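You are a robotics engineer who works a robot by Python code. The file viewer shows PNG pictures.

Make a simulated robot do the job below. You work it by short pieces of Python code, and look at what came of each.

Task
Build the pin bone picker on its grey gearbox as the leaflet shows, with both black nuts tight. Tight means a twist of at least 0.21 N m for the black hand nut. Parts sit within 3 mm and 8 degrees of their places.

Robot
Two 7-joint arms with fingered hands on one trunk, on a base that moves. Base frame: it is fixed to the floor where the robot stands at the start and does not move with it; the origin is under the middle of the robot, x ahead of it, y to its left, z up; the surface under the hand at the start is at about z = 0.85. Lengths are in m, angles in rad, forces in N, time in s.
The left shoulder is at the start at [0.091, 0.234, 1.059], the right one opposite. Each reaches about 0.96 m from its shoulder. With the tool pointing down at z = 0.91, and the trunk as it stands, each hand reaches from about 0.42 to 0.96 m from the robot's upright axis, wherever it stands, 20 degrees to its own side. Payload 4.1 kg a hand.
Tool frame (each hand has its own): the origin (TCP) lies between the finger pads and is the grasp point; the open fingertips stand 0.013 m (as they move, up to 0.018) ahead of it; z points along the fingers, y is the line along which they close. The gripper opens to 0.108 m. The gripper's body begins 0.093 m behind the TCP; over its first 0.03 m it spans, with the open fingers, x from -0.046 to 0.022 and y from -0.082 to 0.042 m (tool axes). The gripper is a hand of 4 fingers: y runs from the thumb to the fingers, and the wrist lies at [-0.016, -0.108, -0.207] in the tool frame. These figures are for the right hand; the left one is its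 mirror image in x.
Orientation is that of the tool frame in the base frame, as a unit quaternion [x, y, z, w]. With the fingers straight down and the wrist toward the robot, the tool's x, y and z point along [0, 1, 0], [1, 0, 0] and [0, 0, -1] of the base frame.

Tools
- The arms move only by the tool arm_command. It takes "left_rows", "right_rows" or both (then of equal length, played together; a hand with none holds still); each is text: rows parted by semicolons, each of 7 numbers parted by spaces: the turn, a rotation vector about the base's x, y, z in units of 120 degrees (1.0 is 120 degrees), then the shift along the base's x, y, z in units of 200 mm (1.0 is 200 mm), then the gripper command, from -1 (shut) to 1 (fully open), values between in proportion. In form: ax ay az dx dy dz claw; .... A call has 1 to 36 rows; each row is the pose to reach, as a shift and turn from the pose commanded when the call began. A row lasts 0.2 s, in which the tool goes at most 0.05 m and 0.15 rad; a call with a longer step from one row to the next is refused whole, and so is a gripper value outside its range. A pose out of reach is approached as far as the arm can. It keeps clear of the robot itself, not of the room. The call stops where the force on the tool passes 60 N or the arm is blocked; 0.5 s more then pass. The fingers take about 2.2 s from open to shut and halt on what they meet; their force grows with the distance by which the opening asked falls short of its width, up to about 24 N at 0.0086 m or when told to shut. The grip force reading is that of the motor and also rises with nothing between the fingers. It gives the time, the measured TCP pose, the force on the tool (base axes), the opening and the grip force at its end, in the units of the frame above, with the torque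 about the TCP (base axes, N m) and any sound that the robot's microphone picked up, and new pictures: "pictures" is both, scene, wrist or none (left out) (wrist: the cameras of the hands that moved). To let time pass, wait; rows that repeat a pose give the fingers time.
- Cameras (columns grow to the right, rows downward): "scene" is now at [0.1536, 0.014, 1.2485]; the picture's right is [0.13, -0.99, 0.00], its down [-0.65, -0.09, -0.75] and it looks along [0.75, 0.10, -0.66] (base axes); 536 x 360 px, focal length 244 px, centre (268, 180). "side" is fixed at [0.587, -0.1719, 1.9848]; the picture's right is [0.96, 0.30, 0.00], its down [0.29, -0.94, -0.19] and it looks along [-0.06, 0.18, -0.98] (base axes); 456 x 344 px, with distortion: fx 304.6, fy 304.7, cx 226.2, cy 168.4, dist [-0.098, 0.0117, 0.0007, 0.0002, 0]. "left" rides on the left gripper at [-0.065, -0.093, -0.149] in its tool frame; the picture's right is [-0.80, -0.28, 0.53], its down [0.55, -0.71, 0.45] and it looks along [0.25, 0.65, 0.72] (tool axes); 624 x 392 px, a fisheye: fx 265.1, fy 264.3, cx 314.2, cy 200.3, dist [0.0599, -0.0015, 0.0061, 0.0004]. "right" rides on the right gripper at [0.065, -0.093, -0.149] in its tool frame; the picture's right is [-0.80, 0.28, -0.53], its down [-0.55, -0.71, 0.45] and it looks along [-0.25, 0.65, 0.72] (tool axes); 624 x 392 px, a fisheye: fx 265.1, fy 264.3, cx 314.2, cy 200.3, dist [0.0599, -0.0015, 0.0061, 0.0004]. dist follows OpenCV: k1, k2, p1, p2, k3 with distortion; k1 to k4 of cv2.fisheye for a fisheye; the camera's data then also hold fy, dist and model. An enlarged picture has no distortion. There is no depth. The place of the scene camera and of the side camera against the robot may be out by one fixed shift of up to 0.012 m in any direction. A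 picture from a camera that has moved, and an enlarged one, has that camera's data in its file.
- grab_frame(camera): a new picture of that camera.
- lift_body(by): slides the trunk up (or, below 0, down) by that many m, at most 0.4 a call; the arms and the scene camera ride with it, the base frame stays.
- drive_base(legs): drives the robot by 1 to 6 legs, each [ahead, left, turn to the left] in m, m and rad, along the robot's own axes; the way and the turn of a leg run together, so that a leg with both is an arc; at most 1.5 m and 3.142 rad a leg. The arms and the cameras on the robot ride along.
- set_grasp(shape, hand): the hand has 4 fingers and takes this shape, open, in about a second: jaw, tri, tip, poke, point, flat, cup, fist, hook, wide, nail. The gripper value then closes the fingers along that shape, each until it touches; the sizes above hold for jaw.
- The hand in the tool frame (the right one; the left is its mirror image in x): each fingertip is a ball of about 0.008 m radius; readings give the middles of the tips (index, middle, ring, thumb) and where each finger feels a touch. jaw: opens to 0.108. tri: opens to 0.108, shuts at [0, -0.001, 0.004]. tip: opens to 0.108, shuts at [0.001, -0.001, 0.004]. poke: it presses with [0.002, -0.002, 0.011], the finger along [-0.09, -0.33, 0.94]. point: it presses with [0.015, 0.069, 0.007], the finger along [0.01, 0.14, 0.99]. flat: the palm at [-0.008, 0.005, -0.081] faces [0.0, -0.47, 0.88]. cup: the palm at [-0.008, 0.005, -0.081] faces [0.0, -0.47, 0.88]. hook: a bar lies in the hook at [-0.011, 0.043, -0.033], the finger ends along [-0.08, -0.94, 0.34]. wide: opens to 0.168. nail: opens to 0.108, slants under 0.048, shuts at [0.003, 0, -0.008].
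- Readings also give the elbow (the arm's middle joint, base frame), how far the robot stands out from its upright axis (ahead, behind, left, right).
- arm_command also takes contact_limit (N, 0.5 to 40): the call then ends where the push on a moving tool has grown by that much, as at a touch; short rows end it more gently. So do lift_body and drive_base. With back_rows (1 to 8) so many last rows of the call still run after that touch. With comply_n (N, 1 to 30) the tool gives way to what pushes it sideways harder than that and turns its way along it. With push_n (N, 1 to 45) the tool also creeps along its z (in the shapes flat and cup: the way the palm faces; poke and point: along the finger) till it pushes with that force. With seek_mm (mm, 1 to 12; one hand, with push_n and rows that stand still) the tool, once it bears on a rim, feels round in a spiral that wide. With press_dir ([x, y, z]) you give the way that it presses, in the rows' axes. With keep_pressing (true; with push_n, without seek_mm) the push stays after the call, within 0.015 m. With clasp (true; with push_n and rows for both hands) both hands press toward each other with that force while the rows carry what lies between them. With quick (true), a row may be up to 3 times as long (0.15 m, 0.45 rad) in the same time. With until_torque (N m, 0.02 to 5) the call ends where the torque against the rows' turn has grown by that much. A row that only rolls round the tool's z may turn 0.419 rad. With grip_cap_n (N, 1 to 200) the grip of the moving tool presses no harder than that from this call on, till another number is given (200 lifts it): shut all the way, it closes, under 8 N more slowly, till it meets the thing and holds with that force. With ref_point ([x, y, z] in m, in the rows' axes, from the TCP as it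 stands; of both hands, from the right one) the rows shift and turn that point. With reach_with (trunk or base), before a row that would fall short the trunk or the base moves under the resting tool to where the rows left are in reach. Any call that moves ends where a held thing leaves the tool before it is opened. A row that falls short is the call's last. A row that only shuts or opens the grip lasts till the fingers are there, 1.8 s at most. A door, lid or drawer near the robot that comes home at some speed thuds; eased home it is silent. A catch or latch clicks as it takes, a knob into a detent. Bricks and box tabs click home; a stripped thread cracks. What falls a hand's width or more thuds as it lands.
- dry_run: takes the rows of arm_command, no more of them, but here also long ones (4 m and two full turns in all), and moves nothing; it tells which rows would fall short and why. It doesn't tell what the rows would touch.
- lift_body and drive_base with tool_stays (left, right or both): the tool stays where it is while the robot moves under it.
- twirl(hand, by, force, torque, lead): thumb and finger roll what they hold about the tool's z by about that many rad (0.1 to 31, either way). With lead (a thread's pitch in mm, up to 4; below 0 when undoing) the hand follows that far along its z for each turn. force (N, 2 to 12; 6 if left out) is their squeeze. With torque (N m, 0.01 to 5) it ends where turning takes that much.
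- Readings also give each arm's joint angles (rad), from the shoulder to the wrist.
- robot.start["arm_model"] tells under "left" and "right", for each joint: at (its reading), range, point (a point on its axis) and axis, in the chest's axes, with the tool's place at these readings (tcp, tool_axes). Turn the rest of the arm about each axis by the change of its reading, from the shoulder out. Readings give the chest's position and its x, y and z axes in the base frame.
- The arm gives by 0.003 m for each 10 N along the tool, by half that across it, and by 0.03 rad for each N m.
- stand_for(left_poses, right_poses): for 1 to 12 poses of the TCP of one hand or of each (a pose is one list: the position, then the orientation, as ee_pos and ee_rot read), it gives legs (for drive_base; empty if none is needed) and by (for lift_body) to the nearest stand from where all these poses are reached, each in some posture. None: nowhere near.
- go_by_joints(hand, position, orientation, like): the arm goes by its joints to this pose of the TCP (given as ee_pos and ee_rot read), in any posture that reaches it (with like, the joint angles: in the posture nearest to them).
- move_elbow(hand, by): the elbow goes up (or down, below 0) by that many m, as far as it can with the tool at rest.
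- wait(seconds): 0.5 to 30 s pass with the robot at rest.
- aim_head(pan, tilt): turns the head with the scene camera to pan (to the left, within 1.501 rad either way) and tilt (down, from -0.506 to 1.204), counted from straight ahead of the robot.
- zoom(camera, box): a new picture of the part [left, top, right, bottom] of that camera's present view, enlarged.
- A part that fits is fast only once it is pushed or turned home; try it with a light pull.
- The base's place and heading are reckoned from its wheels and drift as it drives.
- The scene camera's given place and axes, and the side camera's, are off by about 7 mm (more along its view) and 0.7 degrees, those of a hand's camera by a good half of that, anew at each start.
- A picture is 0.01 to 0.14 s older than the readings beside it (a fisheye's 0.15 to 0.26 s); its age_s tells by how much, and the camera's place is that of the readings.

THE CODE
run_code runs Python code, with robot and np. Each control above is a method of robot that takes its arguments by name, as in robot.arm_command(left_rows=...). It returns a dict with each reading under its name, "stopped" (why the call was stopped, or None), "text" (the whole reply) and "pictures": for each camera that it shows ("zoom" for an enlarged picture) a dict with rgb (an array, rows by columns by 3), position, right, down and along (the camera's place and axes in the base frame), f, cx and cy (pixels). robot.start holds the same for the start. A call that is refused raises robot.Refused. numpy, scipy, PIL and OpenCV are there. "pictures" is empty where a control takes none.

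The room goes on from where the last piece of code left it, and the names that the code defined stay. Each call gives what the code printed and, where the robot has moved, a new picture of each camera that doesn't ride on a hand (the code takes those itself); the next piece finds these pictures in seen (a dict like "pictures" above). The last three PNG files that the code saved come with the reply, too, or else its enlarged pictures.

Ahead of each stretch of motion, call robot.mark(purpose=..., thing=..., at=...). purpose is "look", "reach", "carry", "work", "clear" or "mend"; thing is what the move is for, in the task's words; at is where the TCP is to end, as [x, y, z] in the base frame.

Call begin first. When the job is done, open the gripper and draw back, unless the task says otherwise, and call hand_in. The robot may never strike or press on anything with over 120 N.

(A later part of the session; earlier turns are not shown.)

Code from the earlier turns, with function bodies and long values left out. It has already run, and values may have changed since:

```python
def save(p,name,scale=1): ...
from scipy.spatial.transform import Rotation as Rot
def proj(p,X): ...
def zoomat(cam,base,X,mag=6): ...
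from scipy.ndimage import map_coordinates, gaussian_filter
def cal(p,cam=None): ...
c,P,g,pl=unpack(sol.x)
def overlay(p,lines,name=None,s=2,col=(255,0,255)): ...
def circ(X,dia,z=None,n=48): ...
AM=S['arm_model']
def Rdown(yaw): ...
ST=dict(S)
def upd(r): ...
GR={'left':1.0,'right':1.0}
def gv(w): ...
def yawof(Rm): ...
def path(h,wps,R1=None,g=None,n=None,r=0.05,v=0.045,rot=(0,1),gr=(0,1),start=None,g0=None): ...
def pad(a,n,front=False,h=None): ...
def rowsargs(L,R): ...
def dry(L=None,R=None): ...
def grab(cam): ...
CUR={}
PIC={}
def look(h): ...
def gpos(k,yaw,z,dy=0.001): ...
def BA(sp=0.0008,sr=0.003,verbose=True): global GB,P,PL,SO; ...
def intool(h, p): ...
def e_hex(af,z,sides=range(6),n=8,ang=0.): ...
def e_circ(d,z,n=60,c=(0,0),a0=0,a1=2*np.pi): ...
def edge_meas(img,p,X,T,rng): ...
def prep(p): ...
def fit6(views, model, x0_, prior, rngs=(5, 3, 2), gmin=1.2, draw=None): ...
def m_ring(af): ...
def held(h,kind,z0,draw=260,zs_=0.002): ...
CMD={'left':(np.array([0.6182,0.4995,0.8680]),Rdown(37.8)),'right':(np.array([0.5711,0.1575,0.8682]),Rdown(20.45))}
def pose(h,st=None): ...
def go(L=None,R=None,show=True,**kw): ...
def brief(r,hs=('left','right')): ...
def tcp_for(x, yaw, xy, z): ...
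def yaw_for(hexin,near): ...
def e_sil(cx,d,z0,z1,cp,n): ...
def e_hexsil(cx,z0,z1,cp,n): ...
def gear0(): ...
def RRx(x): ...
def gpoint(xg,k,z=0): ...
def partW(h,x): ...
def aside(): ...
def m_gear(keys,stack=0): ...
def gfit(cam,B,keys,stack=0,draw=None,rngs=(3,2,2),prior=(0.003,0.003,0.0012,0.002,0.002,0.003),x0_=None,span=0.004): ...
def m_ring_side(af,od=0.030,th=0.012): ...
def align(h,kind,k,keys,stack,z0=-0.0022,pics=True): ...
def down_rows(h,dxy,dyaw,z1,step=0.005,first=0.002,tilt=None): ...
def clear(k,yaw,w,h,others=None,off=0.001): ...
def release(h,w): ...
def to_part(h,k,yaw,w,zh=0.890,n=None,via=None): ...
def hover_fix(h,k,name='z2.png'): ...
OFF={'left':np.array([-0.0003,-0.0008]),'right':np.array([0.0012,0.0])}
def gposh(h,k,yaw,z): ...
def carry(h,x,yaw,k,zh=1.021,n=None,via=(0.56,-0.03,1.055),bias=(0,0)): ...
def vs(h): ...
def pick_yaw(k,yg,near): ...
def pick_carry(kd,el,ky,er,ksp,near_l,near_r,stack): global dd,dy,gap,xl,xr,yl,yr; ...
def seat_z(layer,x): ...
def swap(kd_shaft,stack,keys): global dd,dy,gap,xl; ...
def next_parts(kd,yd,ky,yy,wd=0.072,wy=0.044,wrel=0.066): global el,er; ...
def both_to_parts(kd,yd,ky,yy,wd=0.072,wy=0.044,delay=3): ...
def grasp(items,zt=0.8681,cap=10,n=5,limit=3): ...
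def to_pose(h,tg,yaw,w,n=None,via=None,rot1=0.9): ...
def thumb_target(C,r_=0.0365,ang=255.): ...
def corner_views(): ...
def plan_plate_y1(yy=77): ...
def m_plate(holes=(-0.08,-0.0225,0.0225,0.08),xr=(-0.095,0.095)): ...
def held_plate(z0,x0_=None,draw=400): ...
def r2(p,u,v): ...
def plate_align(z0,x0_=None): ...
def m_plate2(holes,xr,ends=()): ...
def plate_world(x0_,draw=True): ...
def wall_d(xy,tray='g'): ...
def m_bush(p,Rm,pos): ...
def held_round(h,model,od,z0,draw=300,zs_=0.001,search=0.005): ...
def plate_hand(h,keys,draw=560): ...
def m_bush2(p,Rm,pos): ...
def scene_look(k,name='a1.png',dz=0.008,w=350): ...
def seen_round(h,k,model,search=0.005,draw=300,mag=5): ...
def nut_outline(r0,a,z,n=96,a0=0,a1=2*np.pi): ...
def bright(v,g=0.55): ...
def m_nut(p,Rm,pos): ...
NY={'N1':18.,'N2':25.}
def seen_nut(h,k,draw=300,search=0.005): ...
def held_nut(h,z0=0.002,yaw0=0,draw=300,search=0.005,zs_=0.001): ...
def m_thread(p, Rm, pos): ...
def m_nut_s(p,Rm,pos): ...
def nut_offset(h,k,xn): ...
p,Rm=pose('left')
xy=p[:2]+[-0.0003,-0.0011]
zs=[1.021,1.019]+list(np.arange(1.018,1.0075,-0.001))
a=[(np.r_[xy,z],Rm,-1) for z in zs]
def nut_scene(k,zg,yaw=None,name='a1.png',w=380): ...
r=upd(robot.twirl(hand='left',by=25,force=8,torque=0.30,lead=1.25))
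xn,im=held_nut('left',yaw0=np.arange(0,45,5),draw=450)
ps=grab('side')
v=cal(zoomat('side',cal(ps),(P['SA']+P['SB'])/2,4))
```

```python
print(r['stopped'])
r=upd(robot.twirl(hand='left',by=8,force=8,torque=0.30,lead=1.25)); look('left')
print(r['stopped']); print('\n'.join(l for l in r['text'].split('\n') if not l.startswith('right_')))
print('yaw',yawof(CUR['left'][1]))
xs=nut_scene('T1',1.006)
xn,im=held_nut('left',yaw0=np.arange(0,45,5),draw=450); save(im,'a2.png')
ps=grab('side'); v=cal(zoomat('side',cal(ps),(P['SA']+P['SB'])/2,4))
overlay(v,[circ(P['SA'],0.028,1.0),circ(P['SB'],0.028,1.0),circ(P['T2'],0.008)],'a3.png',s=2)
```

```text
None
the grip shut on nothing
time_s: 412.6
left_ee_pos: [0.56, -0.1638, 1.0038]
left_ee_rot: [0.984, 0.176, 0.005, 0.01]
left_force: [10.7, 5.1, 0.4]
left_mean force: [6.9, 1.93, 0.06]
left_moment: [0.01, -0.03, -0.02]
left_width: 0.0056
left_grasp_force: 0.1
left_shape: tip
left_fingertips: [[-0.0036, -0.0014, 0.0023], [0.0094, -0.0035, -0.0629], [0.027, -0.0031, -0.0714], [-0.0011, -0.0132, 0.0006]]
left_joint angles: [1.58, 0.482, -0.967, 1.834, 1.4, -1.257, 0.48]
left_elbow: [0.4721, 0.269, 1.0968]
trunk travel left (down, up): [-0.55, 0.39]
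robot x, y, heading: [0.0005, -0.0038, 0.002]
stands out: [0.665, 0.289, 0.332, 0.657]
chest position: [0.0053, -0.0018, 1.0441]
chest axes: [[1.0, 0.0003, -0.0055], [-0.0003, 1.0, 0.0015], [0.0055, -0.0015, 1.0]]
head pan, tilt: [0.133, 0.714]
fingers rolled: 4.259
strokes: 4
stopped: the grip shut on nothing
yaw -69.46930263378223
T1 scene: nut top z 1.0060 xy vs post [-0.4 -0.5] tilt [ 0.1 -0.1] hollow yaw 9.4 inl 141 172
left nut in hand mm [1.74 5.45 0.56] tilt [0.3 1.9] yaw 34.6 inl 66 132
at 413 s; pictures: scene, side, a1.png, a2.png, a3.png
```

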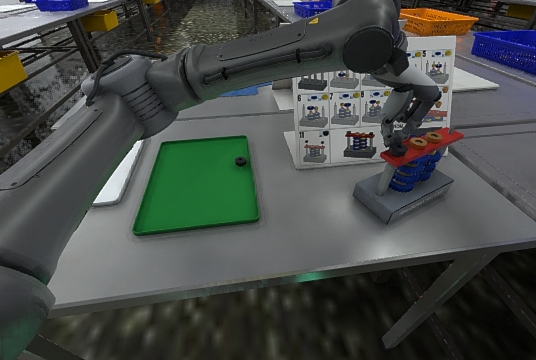

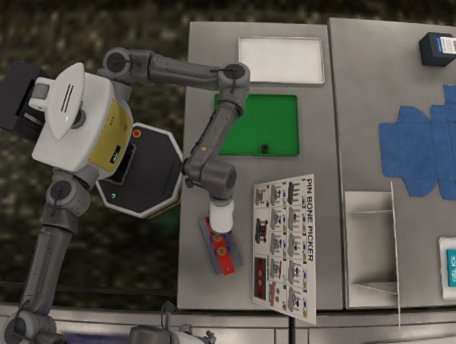

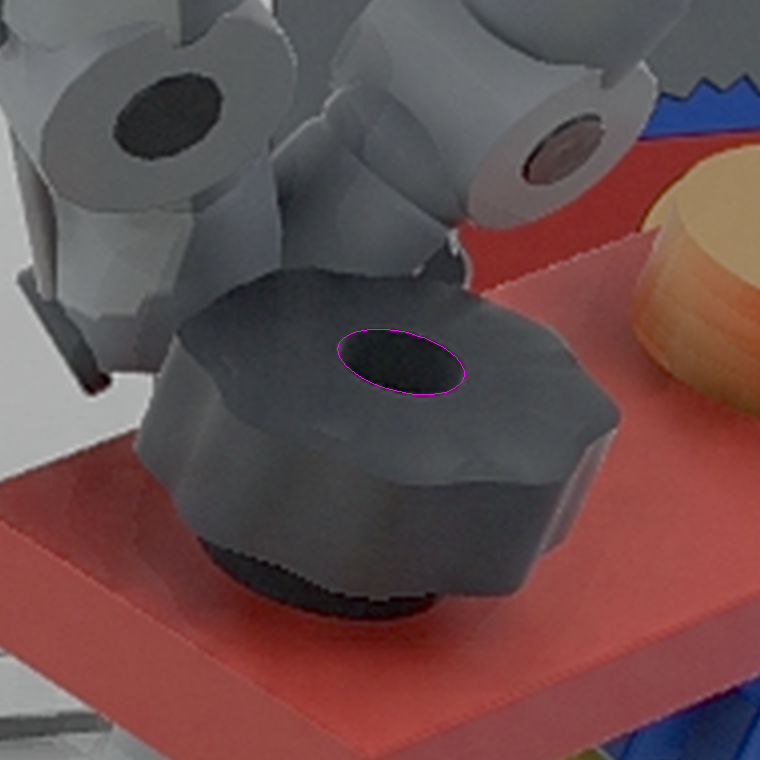

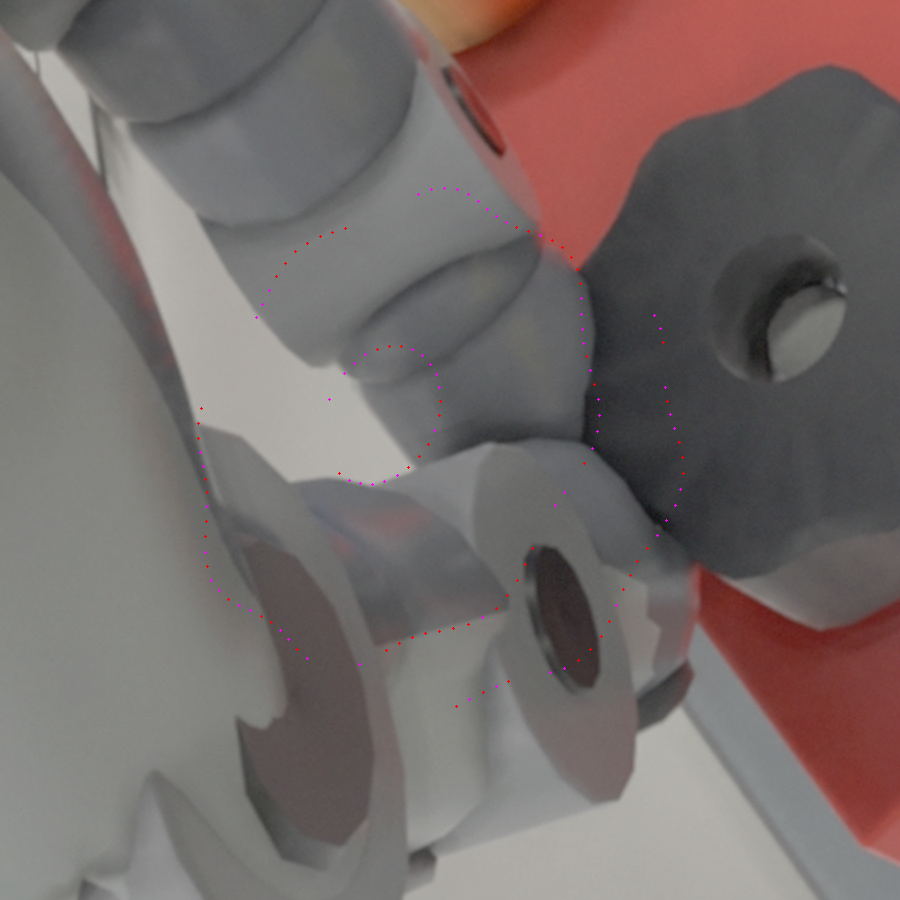

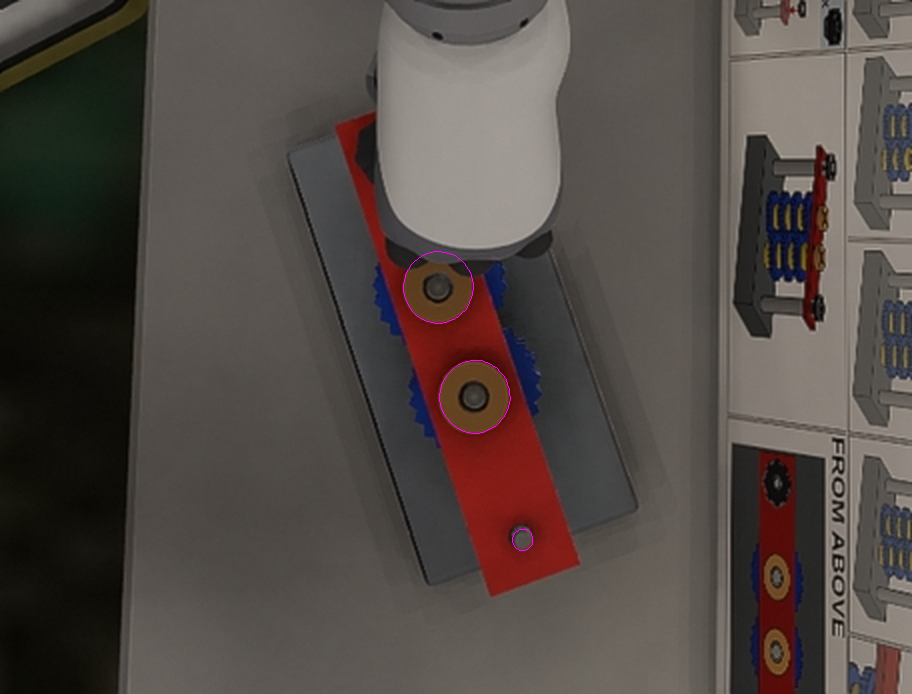

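```python
pm=np.array(ST['left_ee_pos']); Rm=Rot.from_quat(ST['left_ee_rot']).as_matrix()
CMD['left']=(pm-np.array([0.0010,0.0003,0]),Rm); GR['left']=gv(0.0056)
print(CUR['left'][0],pm)
OFF['left']=np.array([0.0,0.001])
tg=tcp_for(OFF['left'],-58,P['T1'],1.030); tg[:2]+=[-0.0005,-0.0005]
p=pose('left')[0]; R1=Rdown(-58); rv=Rot.from_matrix(R1@Rm.T).as_rotvec()
wp=[p+[0.004,0.001,0.001],p+[0.004,0.001,0.012],p+[0.0,0.0,0.022],(p+tg)/2+[0,0,0.012],tg]
a=[(w,Rot.from_rotvec(rv*s).as_matrix()@Rm,g) for w,s,g in zip(wp,[0,0.1,0.4,0.7,1],[gv(0.0056),gv(0.0056),gv(0.016),gv(0.026),gv(0.036)])]
robot.mark(purpose='mend',thing='black hand nut',at=[float(tg[0]),float(tg[1]),1.0055])
r=go(a,None)
r=upd(robot.set_grasp(shape='tri',hand='left')); GR['left']=1; look('left'); brief(r,['left']); print(r['left_ee_pos'],r['left_fingertips'])
P['N']=np.r_[P['T1'][:2]+[0,-0.0004],1.006]; NY['N']=9.4
x,e,im=seen_nut('left','N'); save(im,'a1.png')
```

```text
[ 0.56   -0.1643  1.0056] [ 0.56   -0.1638  1.0038]
t 414.1 stopped: None chest z 1.0429
left [ 0.5364 -0.1673  1.0315] vs cmd [-1.9 -2.7  1.5] yaw -57.9 (-58.0) tilt [ 0.26 -0.29] F [-0.7, 0.2, -0.3] M [0.01, 0.02, -0.02] w 0.0328 gf 0.1 elb [0.47 0.26 1.12]
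t 415.0 stopped: None chest z 1.0429
left [ 0.5363 -0.1674  1.0316] vs cmd [-1.9 -2.8  1.6] yaw -58.0 (-58.0) tilt [ 0.19 -0.24] F [0.1, -0.1, 0.2] M [0.0, -0.02, -0.02] w 0.1005 gf 0.0 elb [0.47 0.26 1.12]
[0.5363, -0.1668, 1.0331] [[-0.0093, 0.0612, 0.0042], [0.0095, 0.0555, 0.0044], [0.0275, -0.0082, -0.0604], [0.0073, -0.0615, 0.0023]]
left N seen-nominal mm [-1.9 -0.6  0.3] yaw 9.5 correction [0.1 2.2] inl 146 162
at 415 s; pictures: scene, side, a1.png
```

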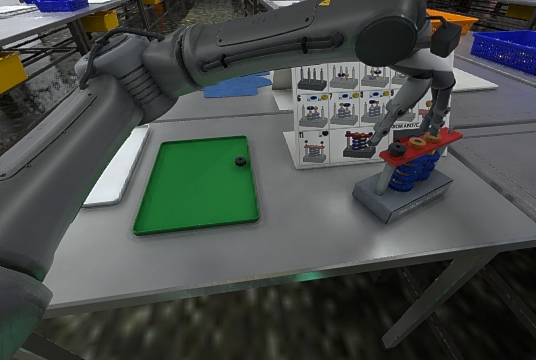

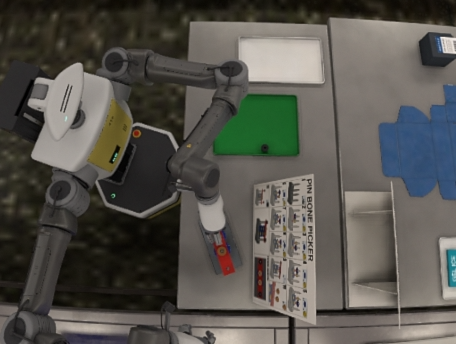

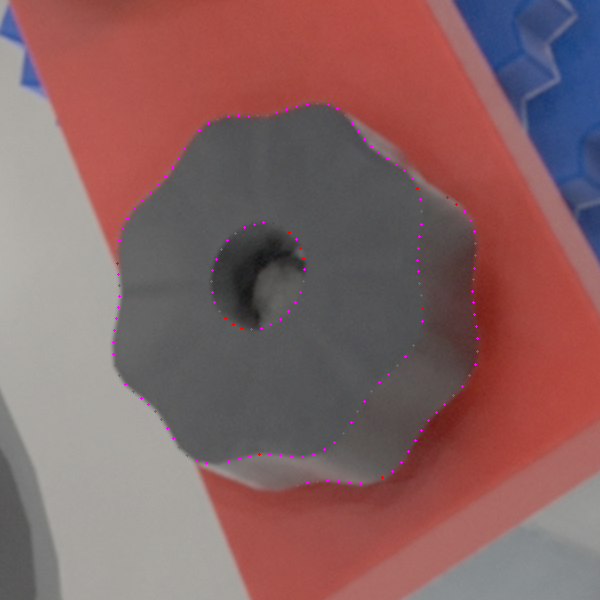

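```python
CMD['left']=(CUR['left'][0].copy(),CMD['left'][1])
p,Rm=pose('left'); tg=tcp_for(OFF['left'],-58,x,1.0048); print(tg-p)
zs=list(np.linspace(p[2],1.020,8)[1:])+list(np.linspace(1.020,tg[2],5)[1:])
a=[(np.r_[p[:2]+(tg[:2]-p[:2])*min(1,(i+1)/4),z],Rm,1+(gv(0.038)-1)*min(1,(i+1)/7)) for i,z in enumerate(zs)]
robot.mark(purpose='reach',thing='black hand nut',at=[float(v) for v in tg])
r=go(a,None,contact_limit=3); print(r['left_fingertips'])
xn,im=held_nut('left',yaw0=22.5,draw=450); save(im,'a1.png')
xs=nut_scene('T1',1.006,name='a2.png')
```

```text
[ 0.0006  0.0023 -0.0268]
t 417.8 stopped: None chest z 1.0429
left [ 0.5355 -0.1646  1.0059] vs cmd [-1.5  0.5  1.1] yaw -57.9 (-58.0) tilt [ 0.23 -0.24] F [0.1, -0.2, 0.3] M [-0.01, -0.02, 0.0] w 0.0379 gf 0.0 elb [0.47 0.27 1.11]
[[-0.0088, 0.0255, 0.0045], [0.0099, 0.0263, 0.0033], [0.0275, -0.0082, -0.0604], [0.0029, -0.0274, 0.0034]]
left nut in hand mm [0.71 2.06 0.35] tilt [-0.2 -0.1] yaw 22.7 inl 129 162
T1 scene: nut top z 1.0062 xy vs post [-0.2 -0.4] tilt [-0.  -0.6] hollow yaw 9.5 inl 138 170
at 418 s; pictures: scene, side, a1.png, a2.png
```

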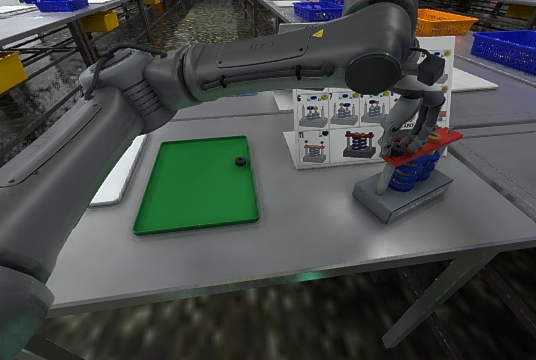

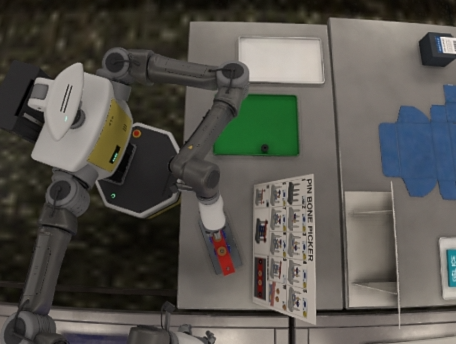

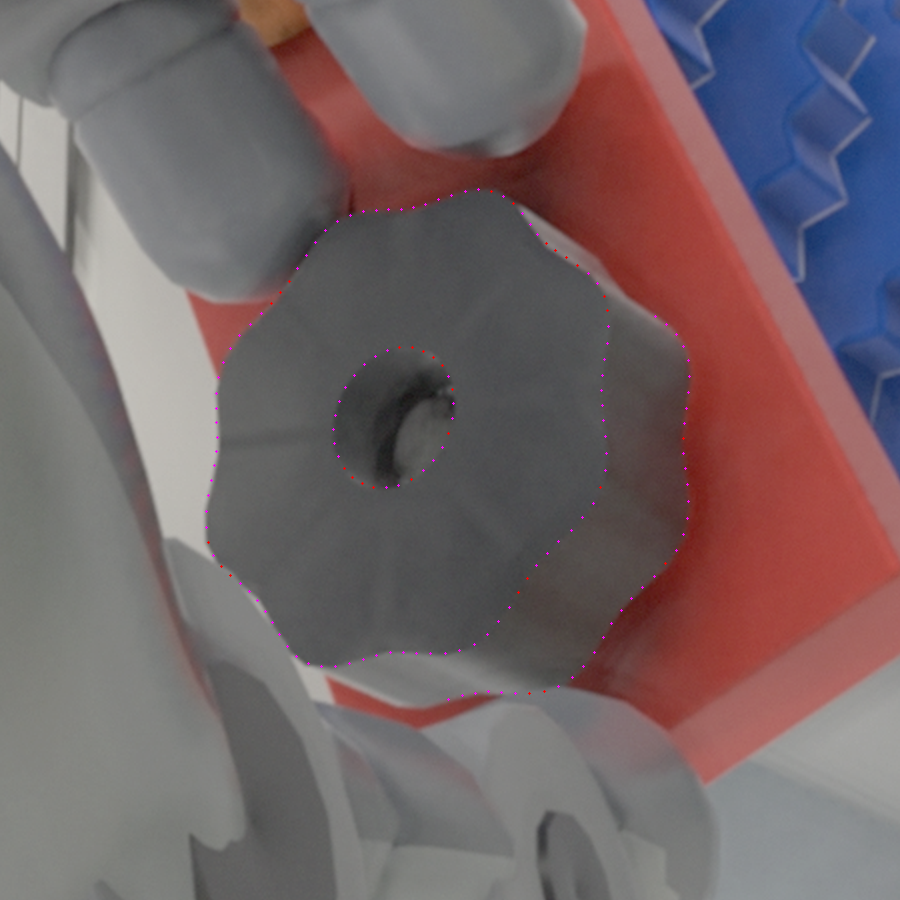

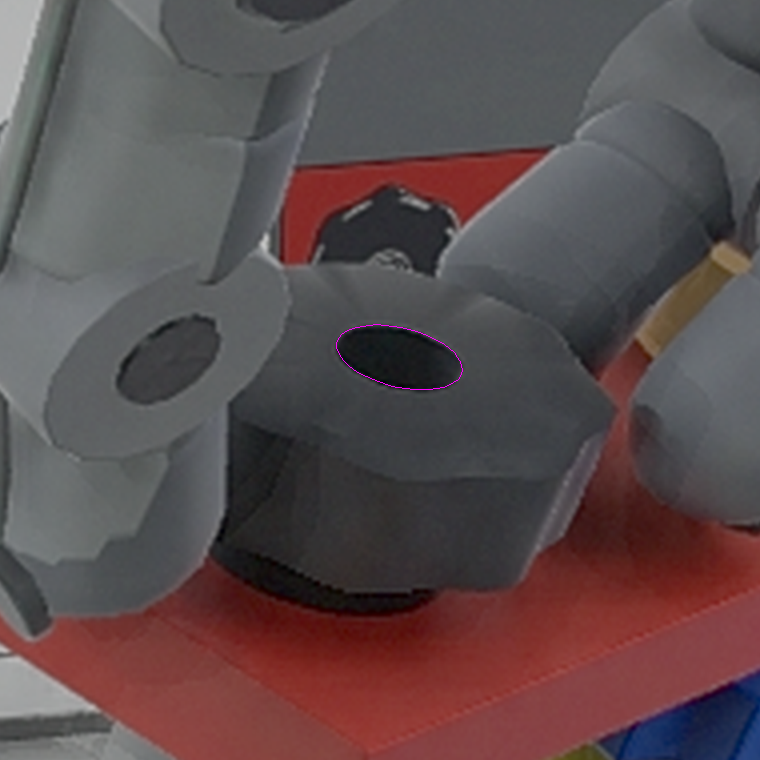

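```python
p,Rm=pose('left'); q=p+0.0007*Rm[:,1]+0.0008*Rm[:,0]-[0,0,0.0009]
r=go([(q,Rm,gv(0.034)),(q,Rm,-1)],None,grip_cap_n=20); print(r['left_fingertips'])
xn,im=held_nut('left',yaw0=22.5,draw=450); save(im,'a1.png')
xs=nut_scene('T1',1.006,name='a2.png')
```

```text
t 419.3 stopped: None chest z 1.0429
left [ 0.5362 -0.1643  1.0044] vs cmd [-1.8  1.   0.5] yaw -57.9 (-58.0) tilt [ 0.14 -0.19] F [0.1, 1.7, 0.5] M [0.01, 0.02, -0.01] w 0.023 gf 14.6 elb [0.47 0.27 1.1 ]
  > left_touch: [[-0.0068, 0.0122, 0.0039], [0.0086, 0.0132, 0.0049], -, [0.001, -0.0142, 0.0035]]
[[-0.0097, 0.017, 0.0036], [0.0106, 0.0176, 0.0038], [0.0267, -0.0079, -0.0618], [0.0009, -0.0204, 0.0026]]
left nut in hand mm [-0.64  1.28  2.43] tilt [-0.2 -0.1] yaw 22.4 inl 101 153
T1 scene: nut top z 1.0061 xy vs post [-0.4 -0.3] tilt [ 0.  -0.3] hollow yaw 10.9 inl 128 167
at 419 s; pictures: scene, side, a1.png, a2.png
```

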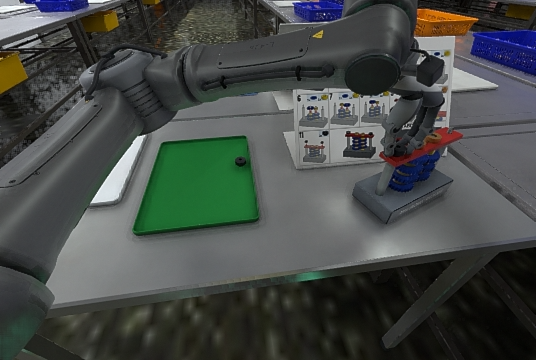

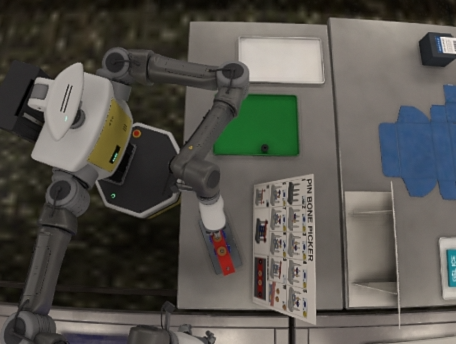

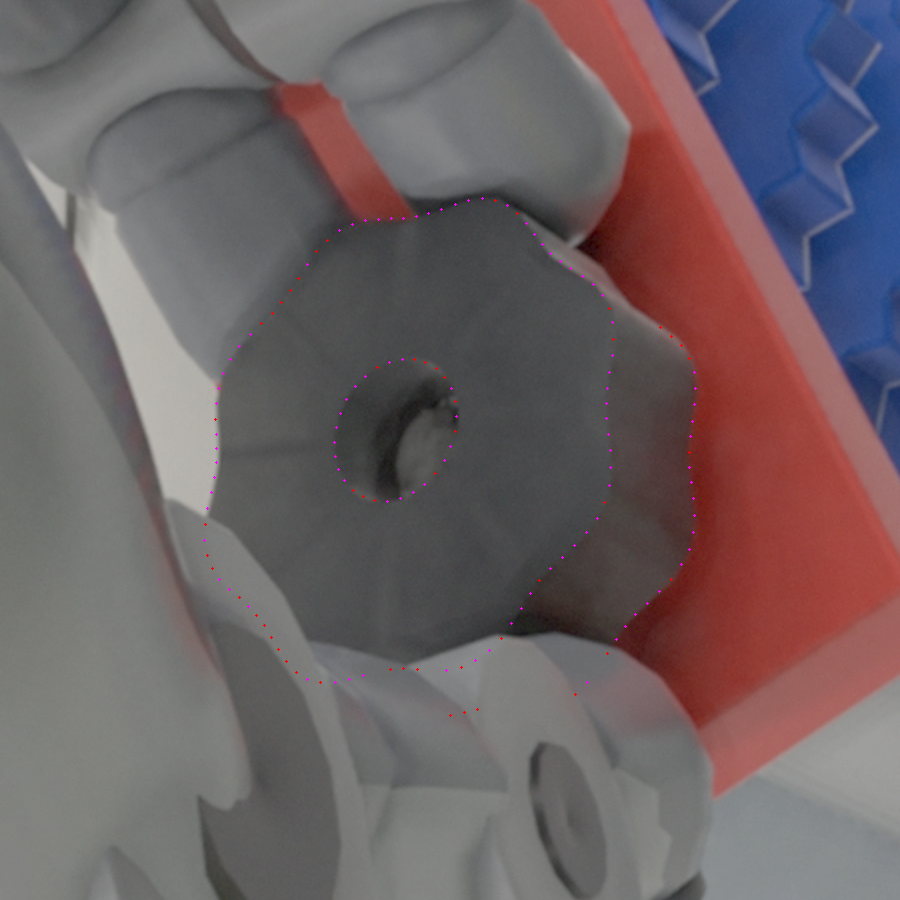

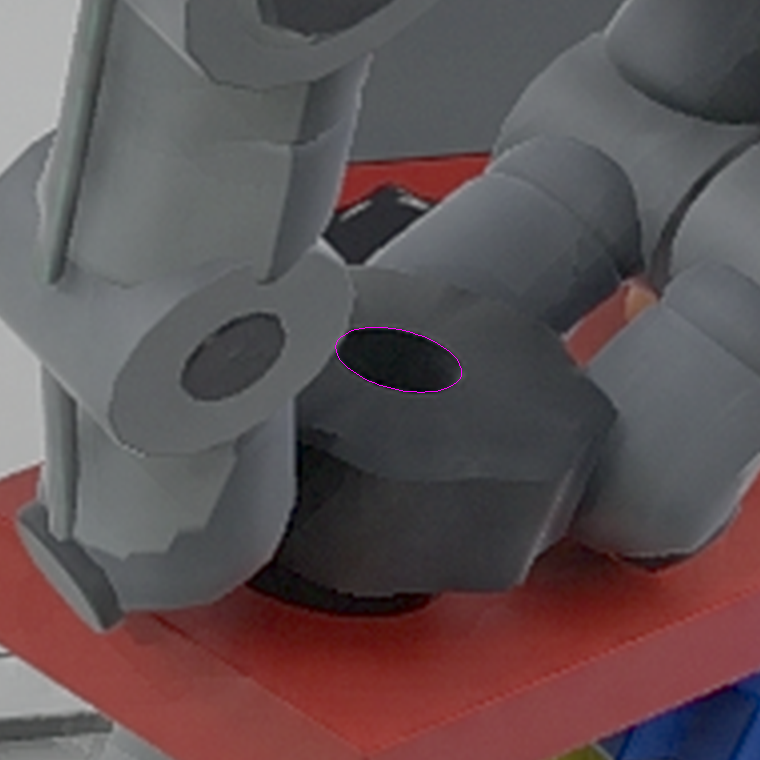

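```python
def turn_rows(h,deg,step,c=(-0.0006,0.0007),dz_per_turn=0.00125):
    p,Rm=pose(h); C=p+c[0]*Rm[:,1]+c[1]*Rm[:,0]; n=int(np.ceil(abs(deg)/step)); out=[]
    for s in np.linspace(0,deg,n+1)[1:]:
        dR=Rot.from_rotvec([0,0,np.radians(s)]).as_matrix(); out.append((C+dR@(p-C)+[0,0,dz_per_turn*s/360],dR@Rm,GR[h]))
    return out
def go_turn(h,a,**kw):
    p0,R0=pose(h); y0=yawof(CUR[h][1])
    r=robot.arm_command(**rowsargs(a if h=='left' else None,a if h=='right' else None),**kw); upd(r); look(h); GR[h]=a[-1][2]
    if r['stopped']:
        ys=np.array([yawof(q[1]) for q in a]); ym=yawof(Rot.from_quat(r[h+'_ee_rot']).as_matrix())
        i=np.argmin(np.abs((ys-ym+180)%360-180)); CMD[h]=(a[i][0],Rot.from_rotvec([0,0,np.radians((ym-ys[i]+180)%360-180)]).as_matrix()@a[i][1])
    else: CMD[h]=(a[-1][0],a[-1][1])
    brief(r,[h]); return r
robot.mark(purpose='work',thing='black hand nut',at=[float(v) for v in pose('left')[0]])
r=go_turn('left',turn_rows('left',-36,1.5),until_torque=0.28); print(r['left_fingertips'])
xn,im=held_nut('left',yaw0=np.arange(0,45,5),draw=450); save(im,'a1.png')
xs=nut_scene('T1',1.006,name='a2.png')
```

```text
t 425.5 stopped: stopped in row 20 (left hand): the torque grew by the amount asked; the commanded pose is now the measured one chest z 1.043
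left [ 0.5374 -0.1645  1.0043] vs cmd [-0.2  0.6  0.5] yaw -85.8 (-85.6) tilt [-0.21 -0.28] F [2.3, 1.7, 0.1] M [-0.04, 0.01, 0.22] w 0.0212 gf 20.4 elb [0.47 0.26 1.09]
  > left_touch: [[-0.007, 0.014, 0.0038], [0.0072, 0.0124, 0.0042], -, [0.0014, -0.0134, 0.0025]]
[[-0.0105, 0.0187, 0.004], [0.0099, 0.016, 0.0044], [0.0274, -0.0034, -0.0707], [0.0001, -0.0182, 0.0019]]
left nut in hand mm [ 0.94 -0.63  2.38] tilt [0.9 0.5] yaw 0.5 inl 107 156
T1 scene: nut top z 1.0060 xy vs post [-0.2 -0.5] tilt [-0.2 -0.5] hollow yaw 4.6 inl 137 164
at 426 s; pictures: scene, side, a1.png, a2.png
```

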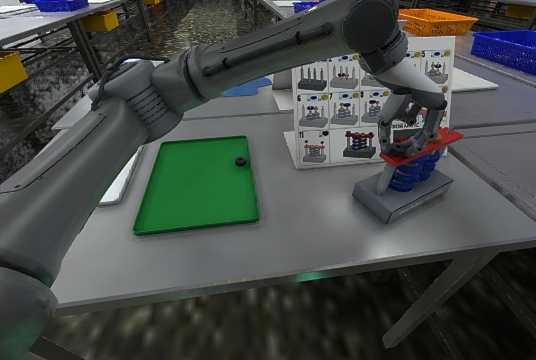

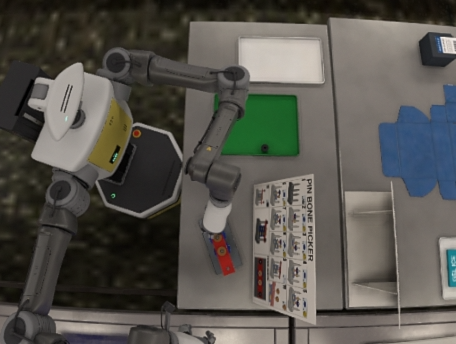

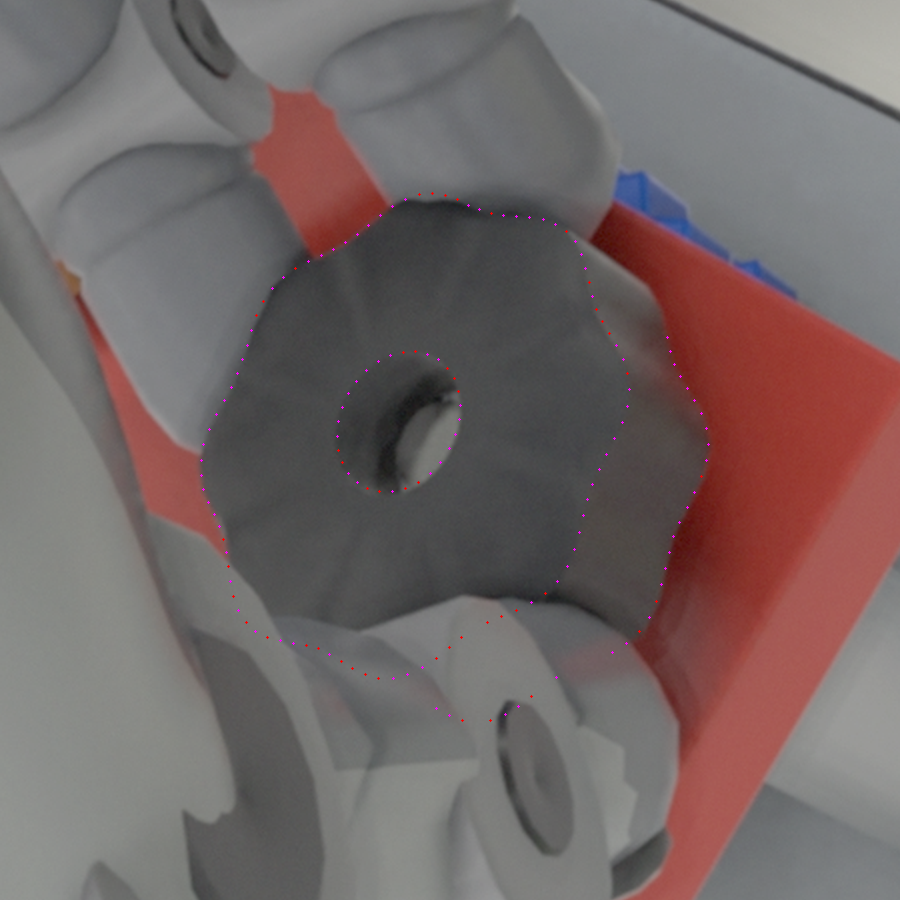

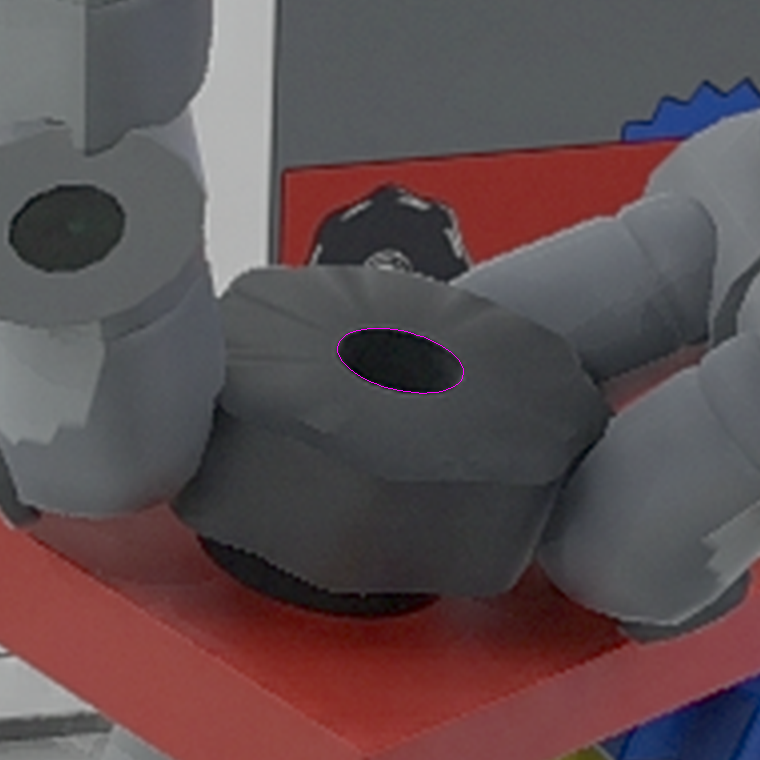

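```python
r=go_turn('left',turn_rows('left',-14,1.0,c=(0.0005,-0.0008)),until_torque=0.12,grip_cap_n=200); print(r['left_fingertips'])
xn,im=held_nut('left',yaw0=np.arange(0,45,5),draw=450); save(im,'a1.png')
xs=nut_scene('T1',1.006,name='a2.png')
ps=grab('side'); v=cal(zoomat('side',cal(ps),(P['SA']+P['SB'])/2,4))
overlay(v,[circ(P['SA'],0.028,1.0),circ(P['SB'],0.028,1.0),circ(P['T2'],0.008)],'a3.png',s=2)
```

```text
t 429.3 stopped: stopped in row 9 (left hand): the torque grew by the amount asked; the commanded pose is now the measured one chest z 1.043
left [ 0.5387 -0.1635  1.0039] vs cmd [1.1 1.7 0.1] yaw -93.4 (-93.4) tilt [-0.17 -0.38] F [-0.3, 0.4, 0.9] M [0.01, -0.04, 0.27] w 0.0208 gf 23.2 elb [0.48 0.25 1.08]
  > left_touch: [[-0.0069, 0.0146, 0.004], [0.0065, 0.0124, 0.0038], -, [0.0012, -0.0122, 0.0016]]
[[-0.0105, 0.0187, 0.004], [0.0099, 0.016, 0.0044], [0.0274, -0.0034, -0.0707], [0.0003, -0.0176, 0.0019]]
left nut in hand mm [ 0.82 -1.29  2.71] tilt [0.2 0.3] yaw 2.9 inl 107 154
T1 scene: nut top z 1.0060 xy vs post [-0.2 -0.6] tilt [-0.2 -0.3] hollow yaw 44.7 inl 142 170
at 429 s; pictures: scene, side, a1.png, a2.png, a3.png
```

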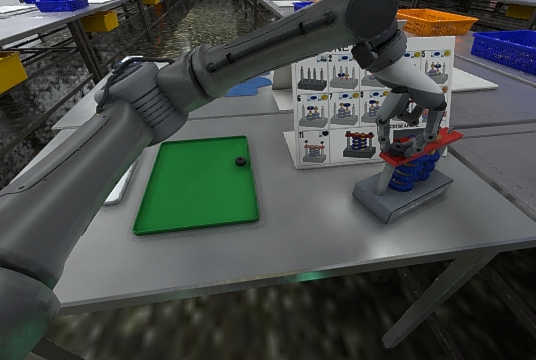

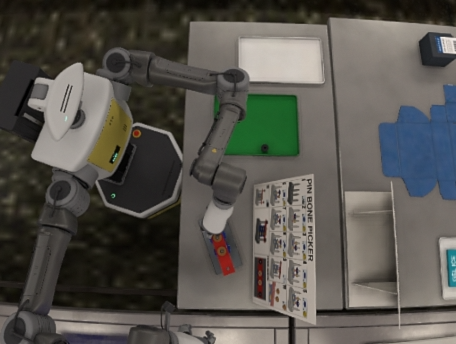

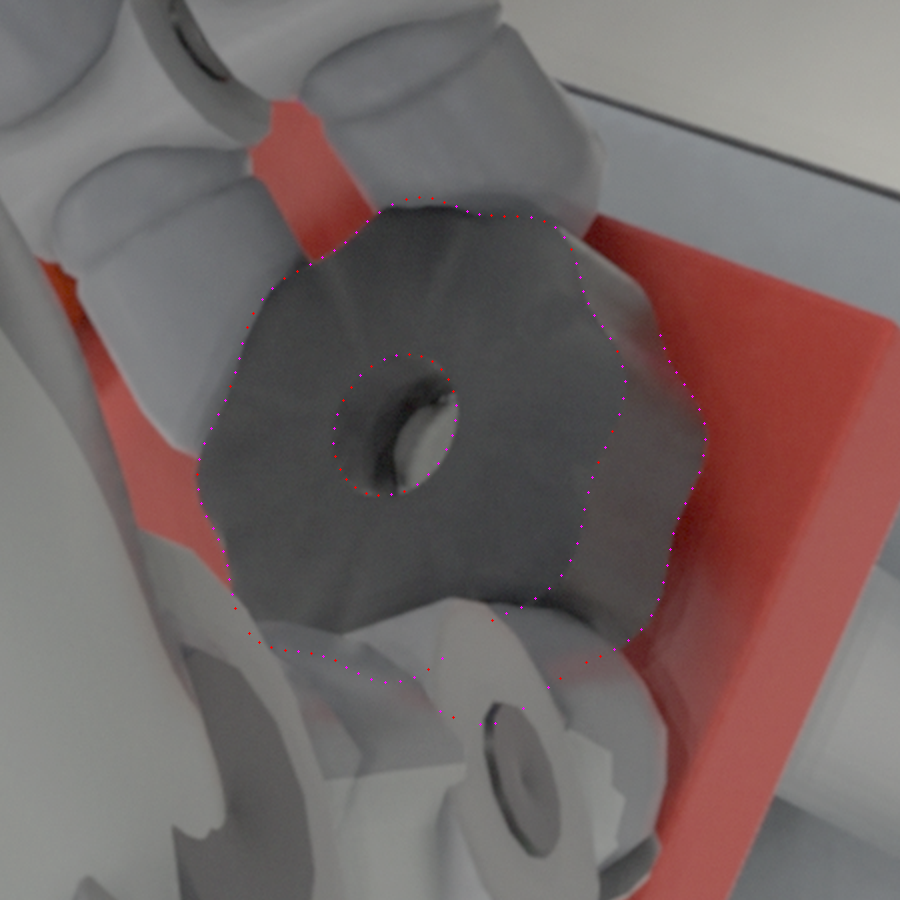

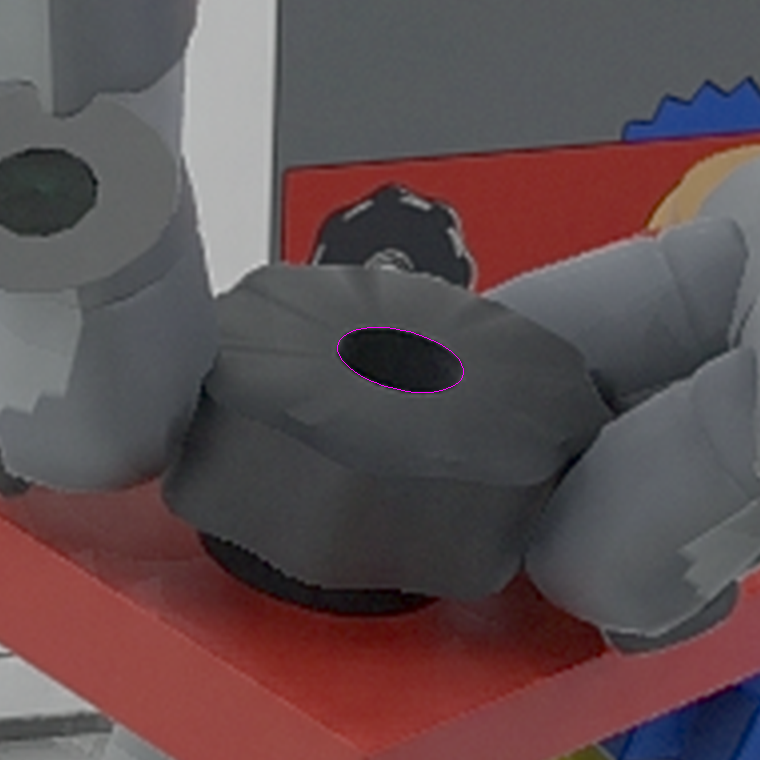

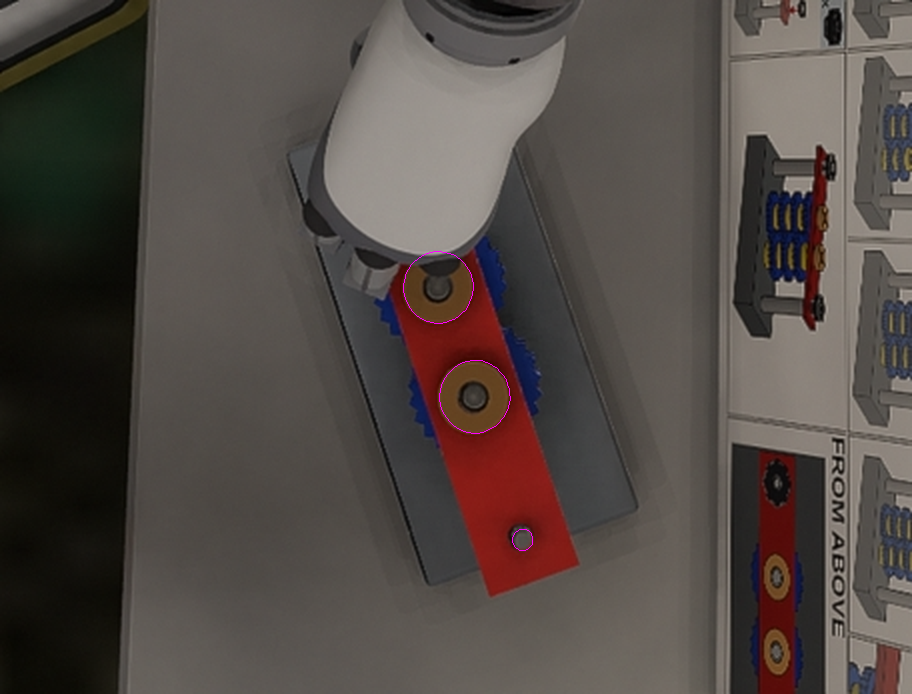

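```python
print(ST["right joints allow a turn about the tool's z of"])
T2=np.r_[P['T2'][:2],1.008]
for y0,y1 in[(25,-155),(40,-140)]:
    a=[(np.r_[0.62,-0.38,1.06],Rdown((y0-12)/2),0),(T2+[0,0,0.04],Rdown(y0),0),(T2,Rdown(y0),0)]+[(T2,Rdown(y),0) for y in np.arange(y0-10,y1-1,-10)]
    # left hand out of the way for the test
    pl=pose('left')[0]; L=[(pl+[0,0,0.05],pose('left')[1],0),(np.r_[0.56,0.30,1.06],Rdown(-40),0)]; L=pad(L,len(a))
    print('right',y0,robot.dry_run(**rowsargs(L,a))['text'].split('\n')[0][:400])
for y0,y1 in[(10,-140)]:
    pl=pose('left')[0]
    a=[(pl+[0,0,0.05],pose('left')[1],0),(np.r_[0.58,0.0,1.06],Rdown(-30),0),(np.r_[0.6436,0.1565,0.95],Rdown(25),0),(np.r_[0.6436,0.1565,0.869],Rdown(25),0),(np.r_[0.6436,0.1565,0.97],Rdown(25),0),(np.r_[0.59,-0.03,1.06],Rdown(15),0),(T2+[0,0,0.05],Rdown(y0),0),(T2,Rdown(y0),0)]+[(T2,Rdown(y),0) for y in np.arange(y0-10,y1-1,-10)]
    print('left',y0,robot.dry_run(**rowsargs(a,None))['text'].split('\n')[0][:400])
print(AM['right']['range'],ST['right_joint angles'])
```

```text
[2.269, -0.175]
right 25 every row is in reach
right 40 right hand would fall short: row 2, 3, 4 (row 2: joint 7 at its end (1 is at the shoulder); short by 0.087 m and 0.436 rad; another posture of the arm reaches the last pose; with reach_with the robot looks for a place from which the rows are in reach)
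left 10 left hand would fall short: row 20, 21, 22, 23 (row 20: the arm is stretched; short by 0.001 m and 0.157 rad; no clear posture reaches the last pose from here; it does with the base 0.2 m ahead and 0.0 to the left; with reach_with the robot looks for a place from which the rows are in reach)
[[-1.15192, 2.96706], [-0.40143, 2.56563], [-2.56563, 2.56563], [0.03491, 2.51327], [-2.86234, 2.86234], [-2.00713, 2.00713], [-3.00197, 3.00197]] [1.696, 1.712, -1.379, 1.566, -1.525, 1.239, -2.681]
at 429 s; pictures: scene, side
```

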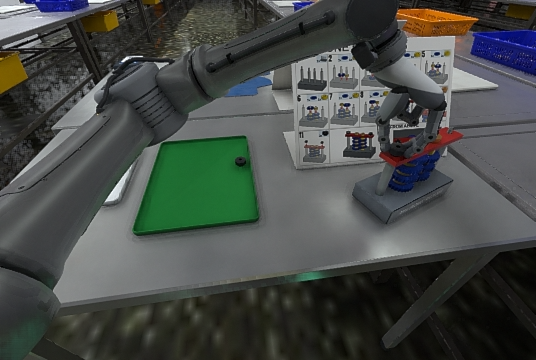

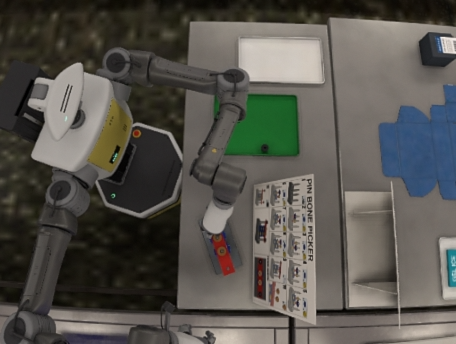

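```python
robot.mark(purpose='clear',thing='black hand nut',at=[0.56,0.46,1.08])
r=release('left',0.042); brief(r,['left'])
xs=nut_scene('T1',1.006,name='a1.png')
pl=pose('left')[0]
tgR=gposh('right','N2',25,0.894)
n=22
Lp=pad(path('left',[np.r_[pl[:2],1.07],[0.56,0.46,1.08]],-30,r=0.04,rot=(0.08,0.95),n=19),n)
Rp=pad(to_pose('right',tgR,25,0.040,via=[0.575,-0.03,1.07],n=20),n,front=True,h='right')
for a_,b_ in list(zip(Lp,Rp))[::2]: print(a_[0].round(3),round(yawof(a_[1])),b_[0].round(3),round(yawof(b_[1])))
r=dry(Lp,Rp)
```

```text
t 430.7 stopped: None chest z 1.043
left [ 0.539  -0.1627  1.0048] vs cmd [1.4 2.5 1. ] yaw -94.0 (-93.4) tilt [-0.2  -0.34] F [0.61, -0.31, -0.06] M [0.02, -0.02, -0.01] w 0.0417 gf 0.1 elb [0.48 0.25 1.08]
T1 scene: nut top z 1.0059 xy vs post [ 0.1 -0.6] tilt [-0.1 -0.4] hollow yaw 0.4 inl 150 172
[ 0.538 -0.165  1.014] -93 [ 0.6  -0.48  1.06] -12
[ 0.539 -0.137  1.069] -91 [ 0.599 -0.47   1.06 ] -12
[ 0.542 -0.057  1.072] -82 [ 0.595 -0.399  1.062] -8
[0.544 0.022 1.073] -74 [ 0.591 -0.318  1.064] -3
[0.547 0.102 1.074] -65 [ 0.586 -0.237  1.065] 1
[0.55  0.181 1.076] -56 [ 0.582 -0.156  1.067] 6
[0.553 0.261 1.077] -48 [ 0.58  -0.075  1.065] 11
[0.556 0.341 1.078] -39 [0.591 0.003 1.047] 15
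[0.559 0.42  1.079] -31 [0.613 0.074 1.014] 20
[0.56 0.46 1.08] -30 [0.636 0.138 0.971] 25
[0.56 0.46 1.08] -30 [0.643 0.156 0.904] 25
every row is in reach
left fingertips at the last pose, as now bent (base frame): [[0.582, 0.439, 1.076], [0.591, 0.455, 1.076], [0.568, 0.489, 1.141], [0.537, 0.478, 1.077]]
right fingertips at the last pose, as now bent (base frame): [[0.663, 0.175, 0.889], [0.671, 0.158, 0.888], [0.646, 0.126, 0.953], [0.616, 0.14, 0.89]]
at 431 s; pictures: scene, side, a1.png
```

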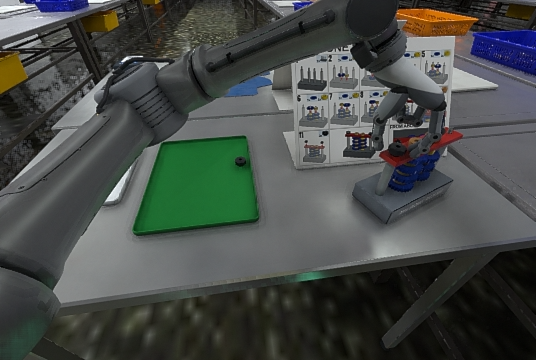

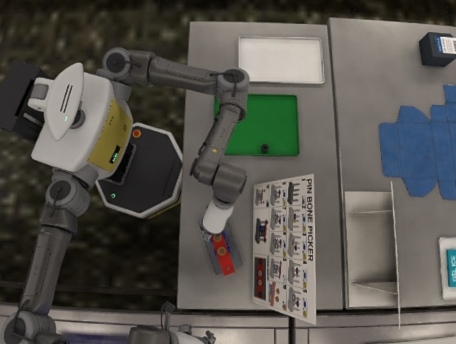

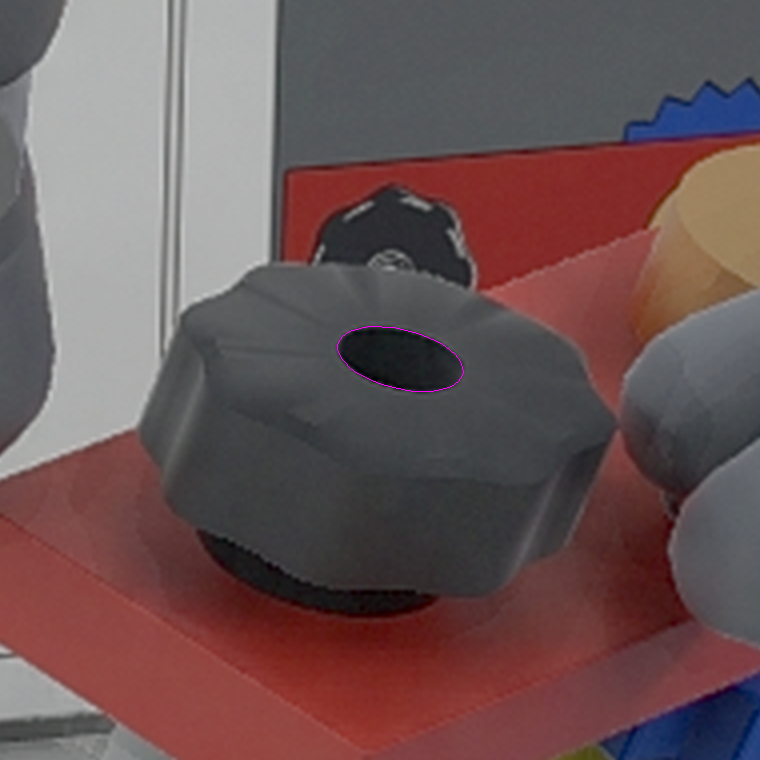

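```python
robot.mark(purpose='reach',thing='black hand nut',at=[float(tgR[0]),float(tgR[1]),0.869])
r=go(Lp,Rp); print(r['right_fingertips'])
x,e,im=seen_nut('right','N2'); save(im,'a2.png')
p=cal(zoomat('right',cal(PIC['right']),P['N2'],3))
T=CUR['right'][0]+np.array(ST['right_fingertips'])@CUR['right'][1].T
overlay(p,[circ(x[:3],0.030)]+[circ(np.r_[t[:2]+e,0.865],0.016) for t in T[[0,1,3]]],'a1.png',s=1)
```

```text
t 436.3 stopped: None chest z 1.0424
left [0.5621 0.4601 1.0806] vs cmd [2.1 0.1 0.6] yaw -30.2 (-30.0) tilt [ 0.46 -0.49] F [0.7, 0.4, -0.1] M [0.01, -0.01, -0.01] w 0.0421 gf 0.0 elb [0.16 0.6  1.15]
right [0.6399 0.1539 0.8935] vs cmd [-2.6 -2.1 -0.5] yaw 25.2 (25.0) tilt [-0.04 -0.08] F [0.5, -0.5, -0.3] M [-0.01, 0.0, -0.01] w 0.0408 gf 0.0 elb [ 0.47 -0.23  1.15]
[[0.0108, 0.028, 0.0041], [-0.009, 0.0282, 0.0055], [-0.0272, -0.0081, -0.0604], [-0.0023, -0.0272, 0.0027]]
right N2 seen-nominal mm [-0.8  0.1  0.9] yaw 24.4 correction [1.8 2.2] inl 153 162
at 436 s; pictures: scene, side, a2.png, a1.png
```

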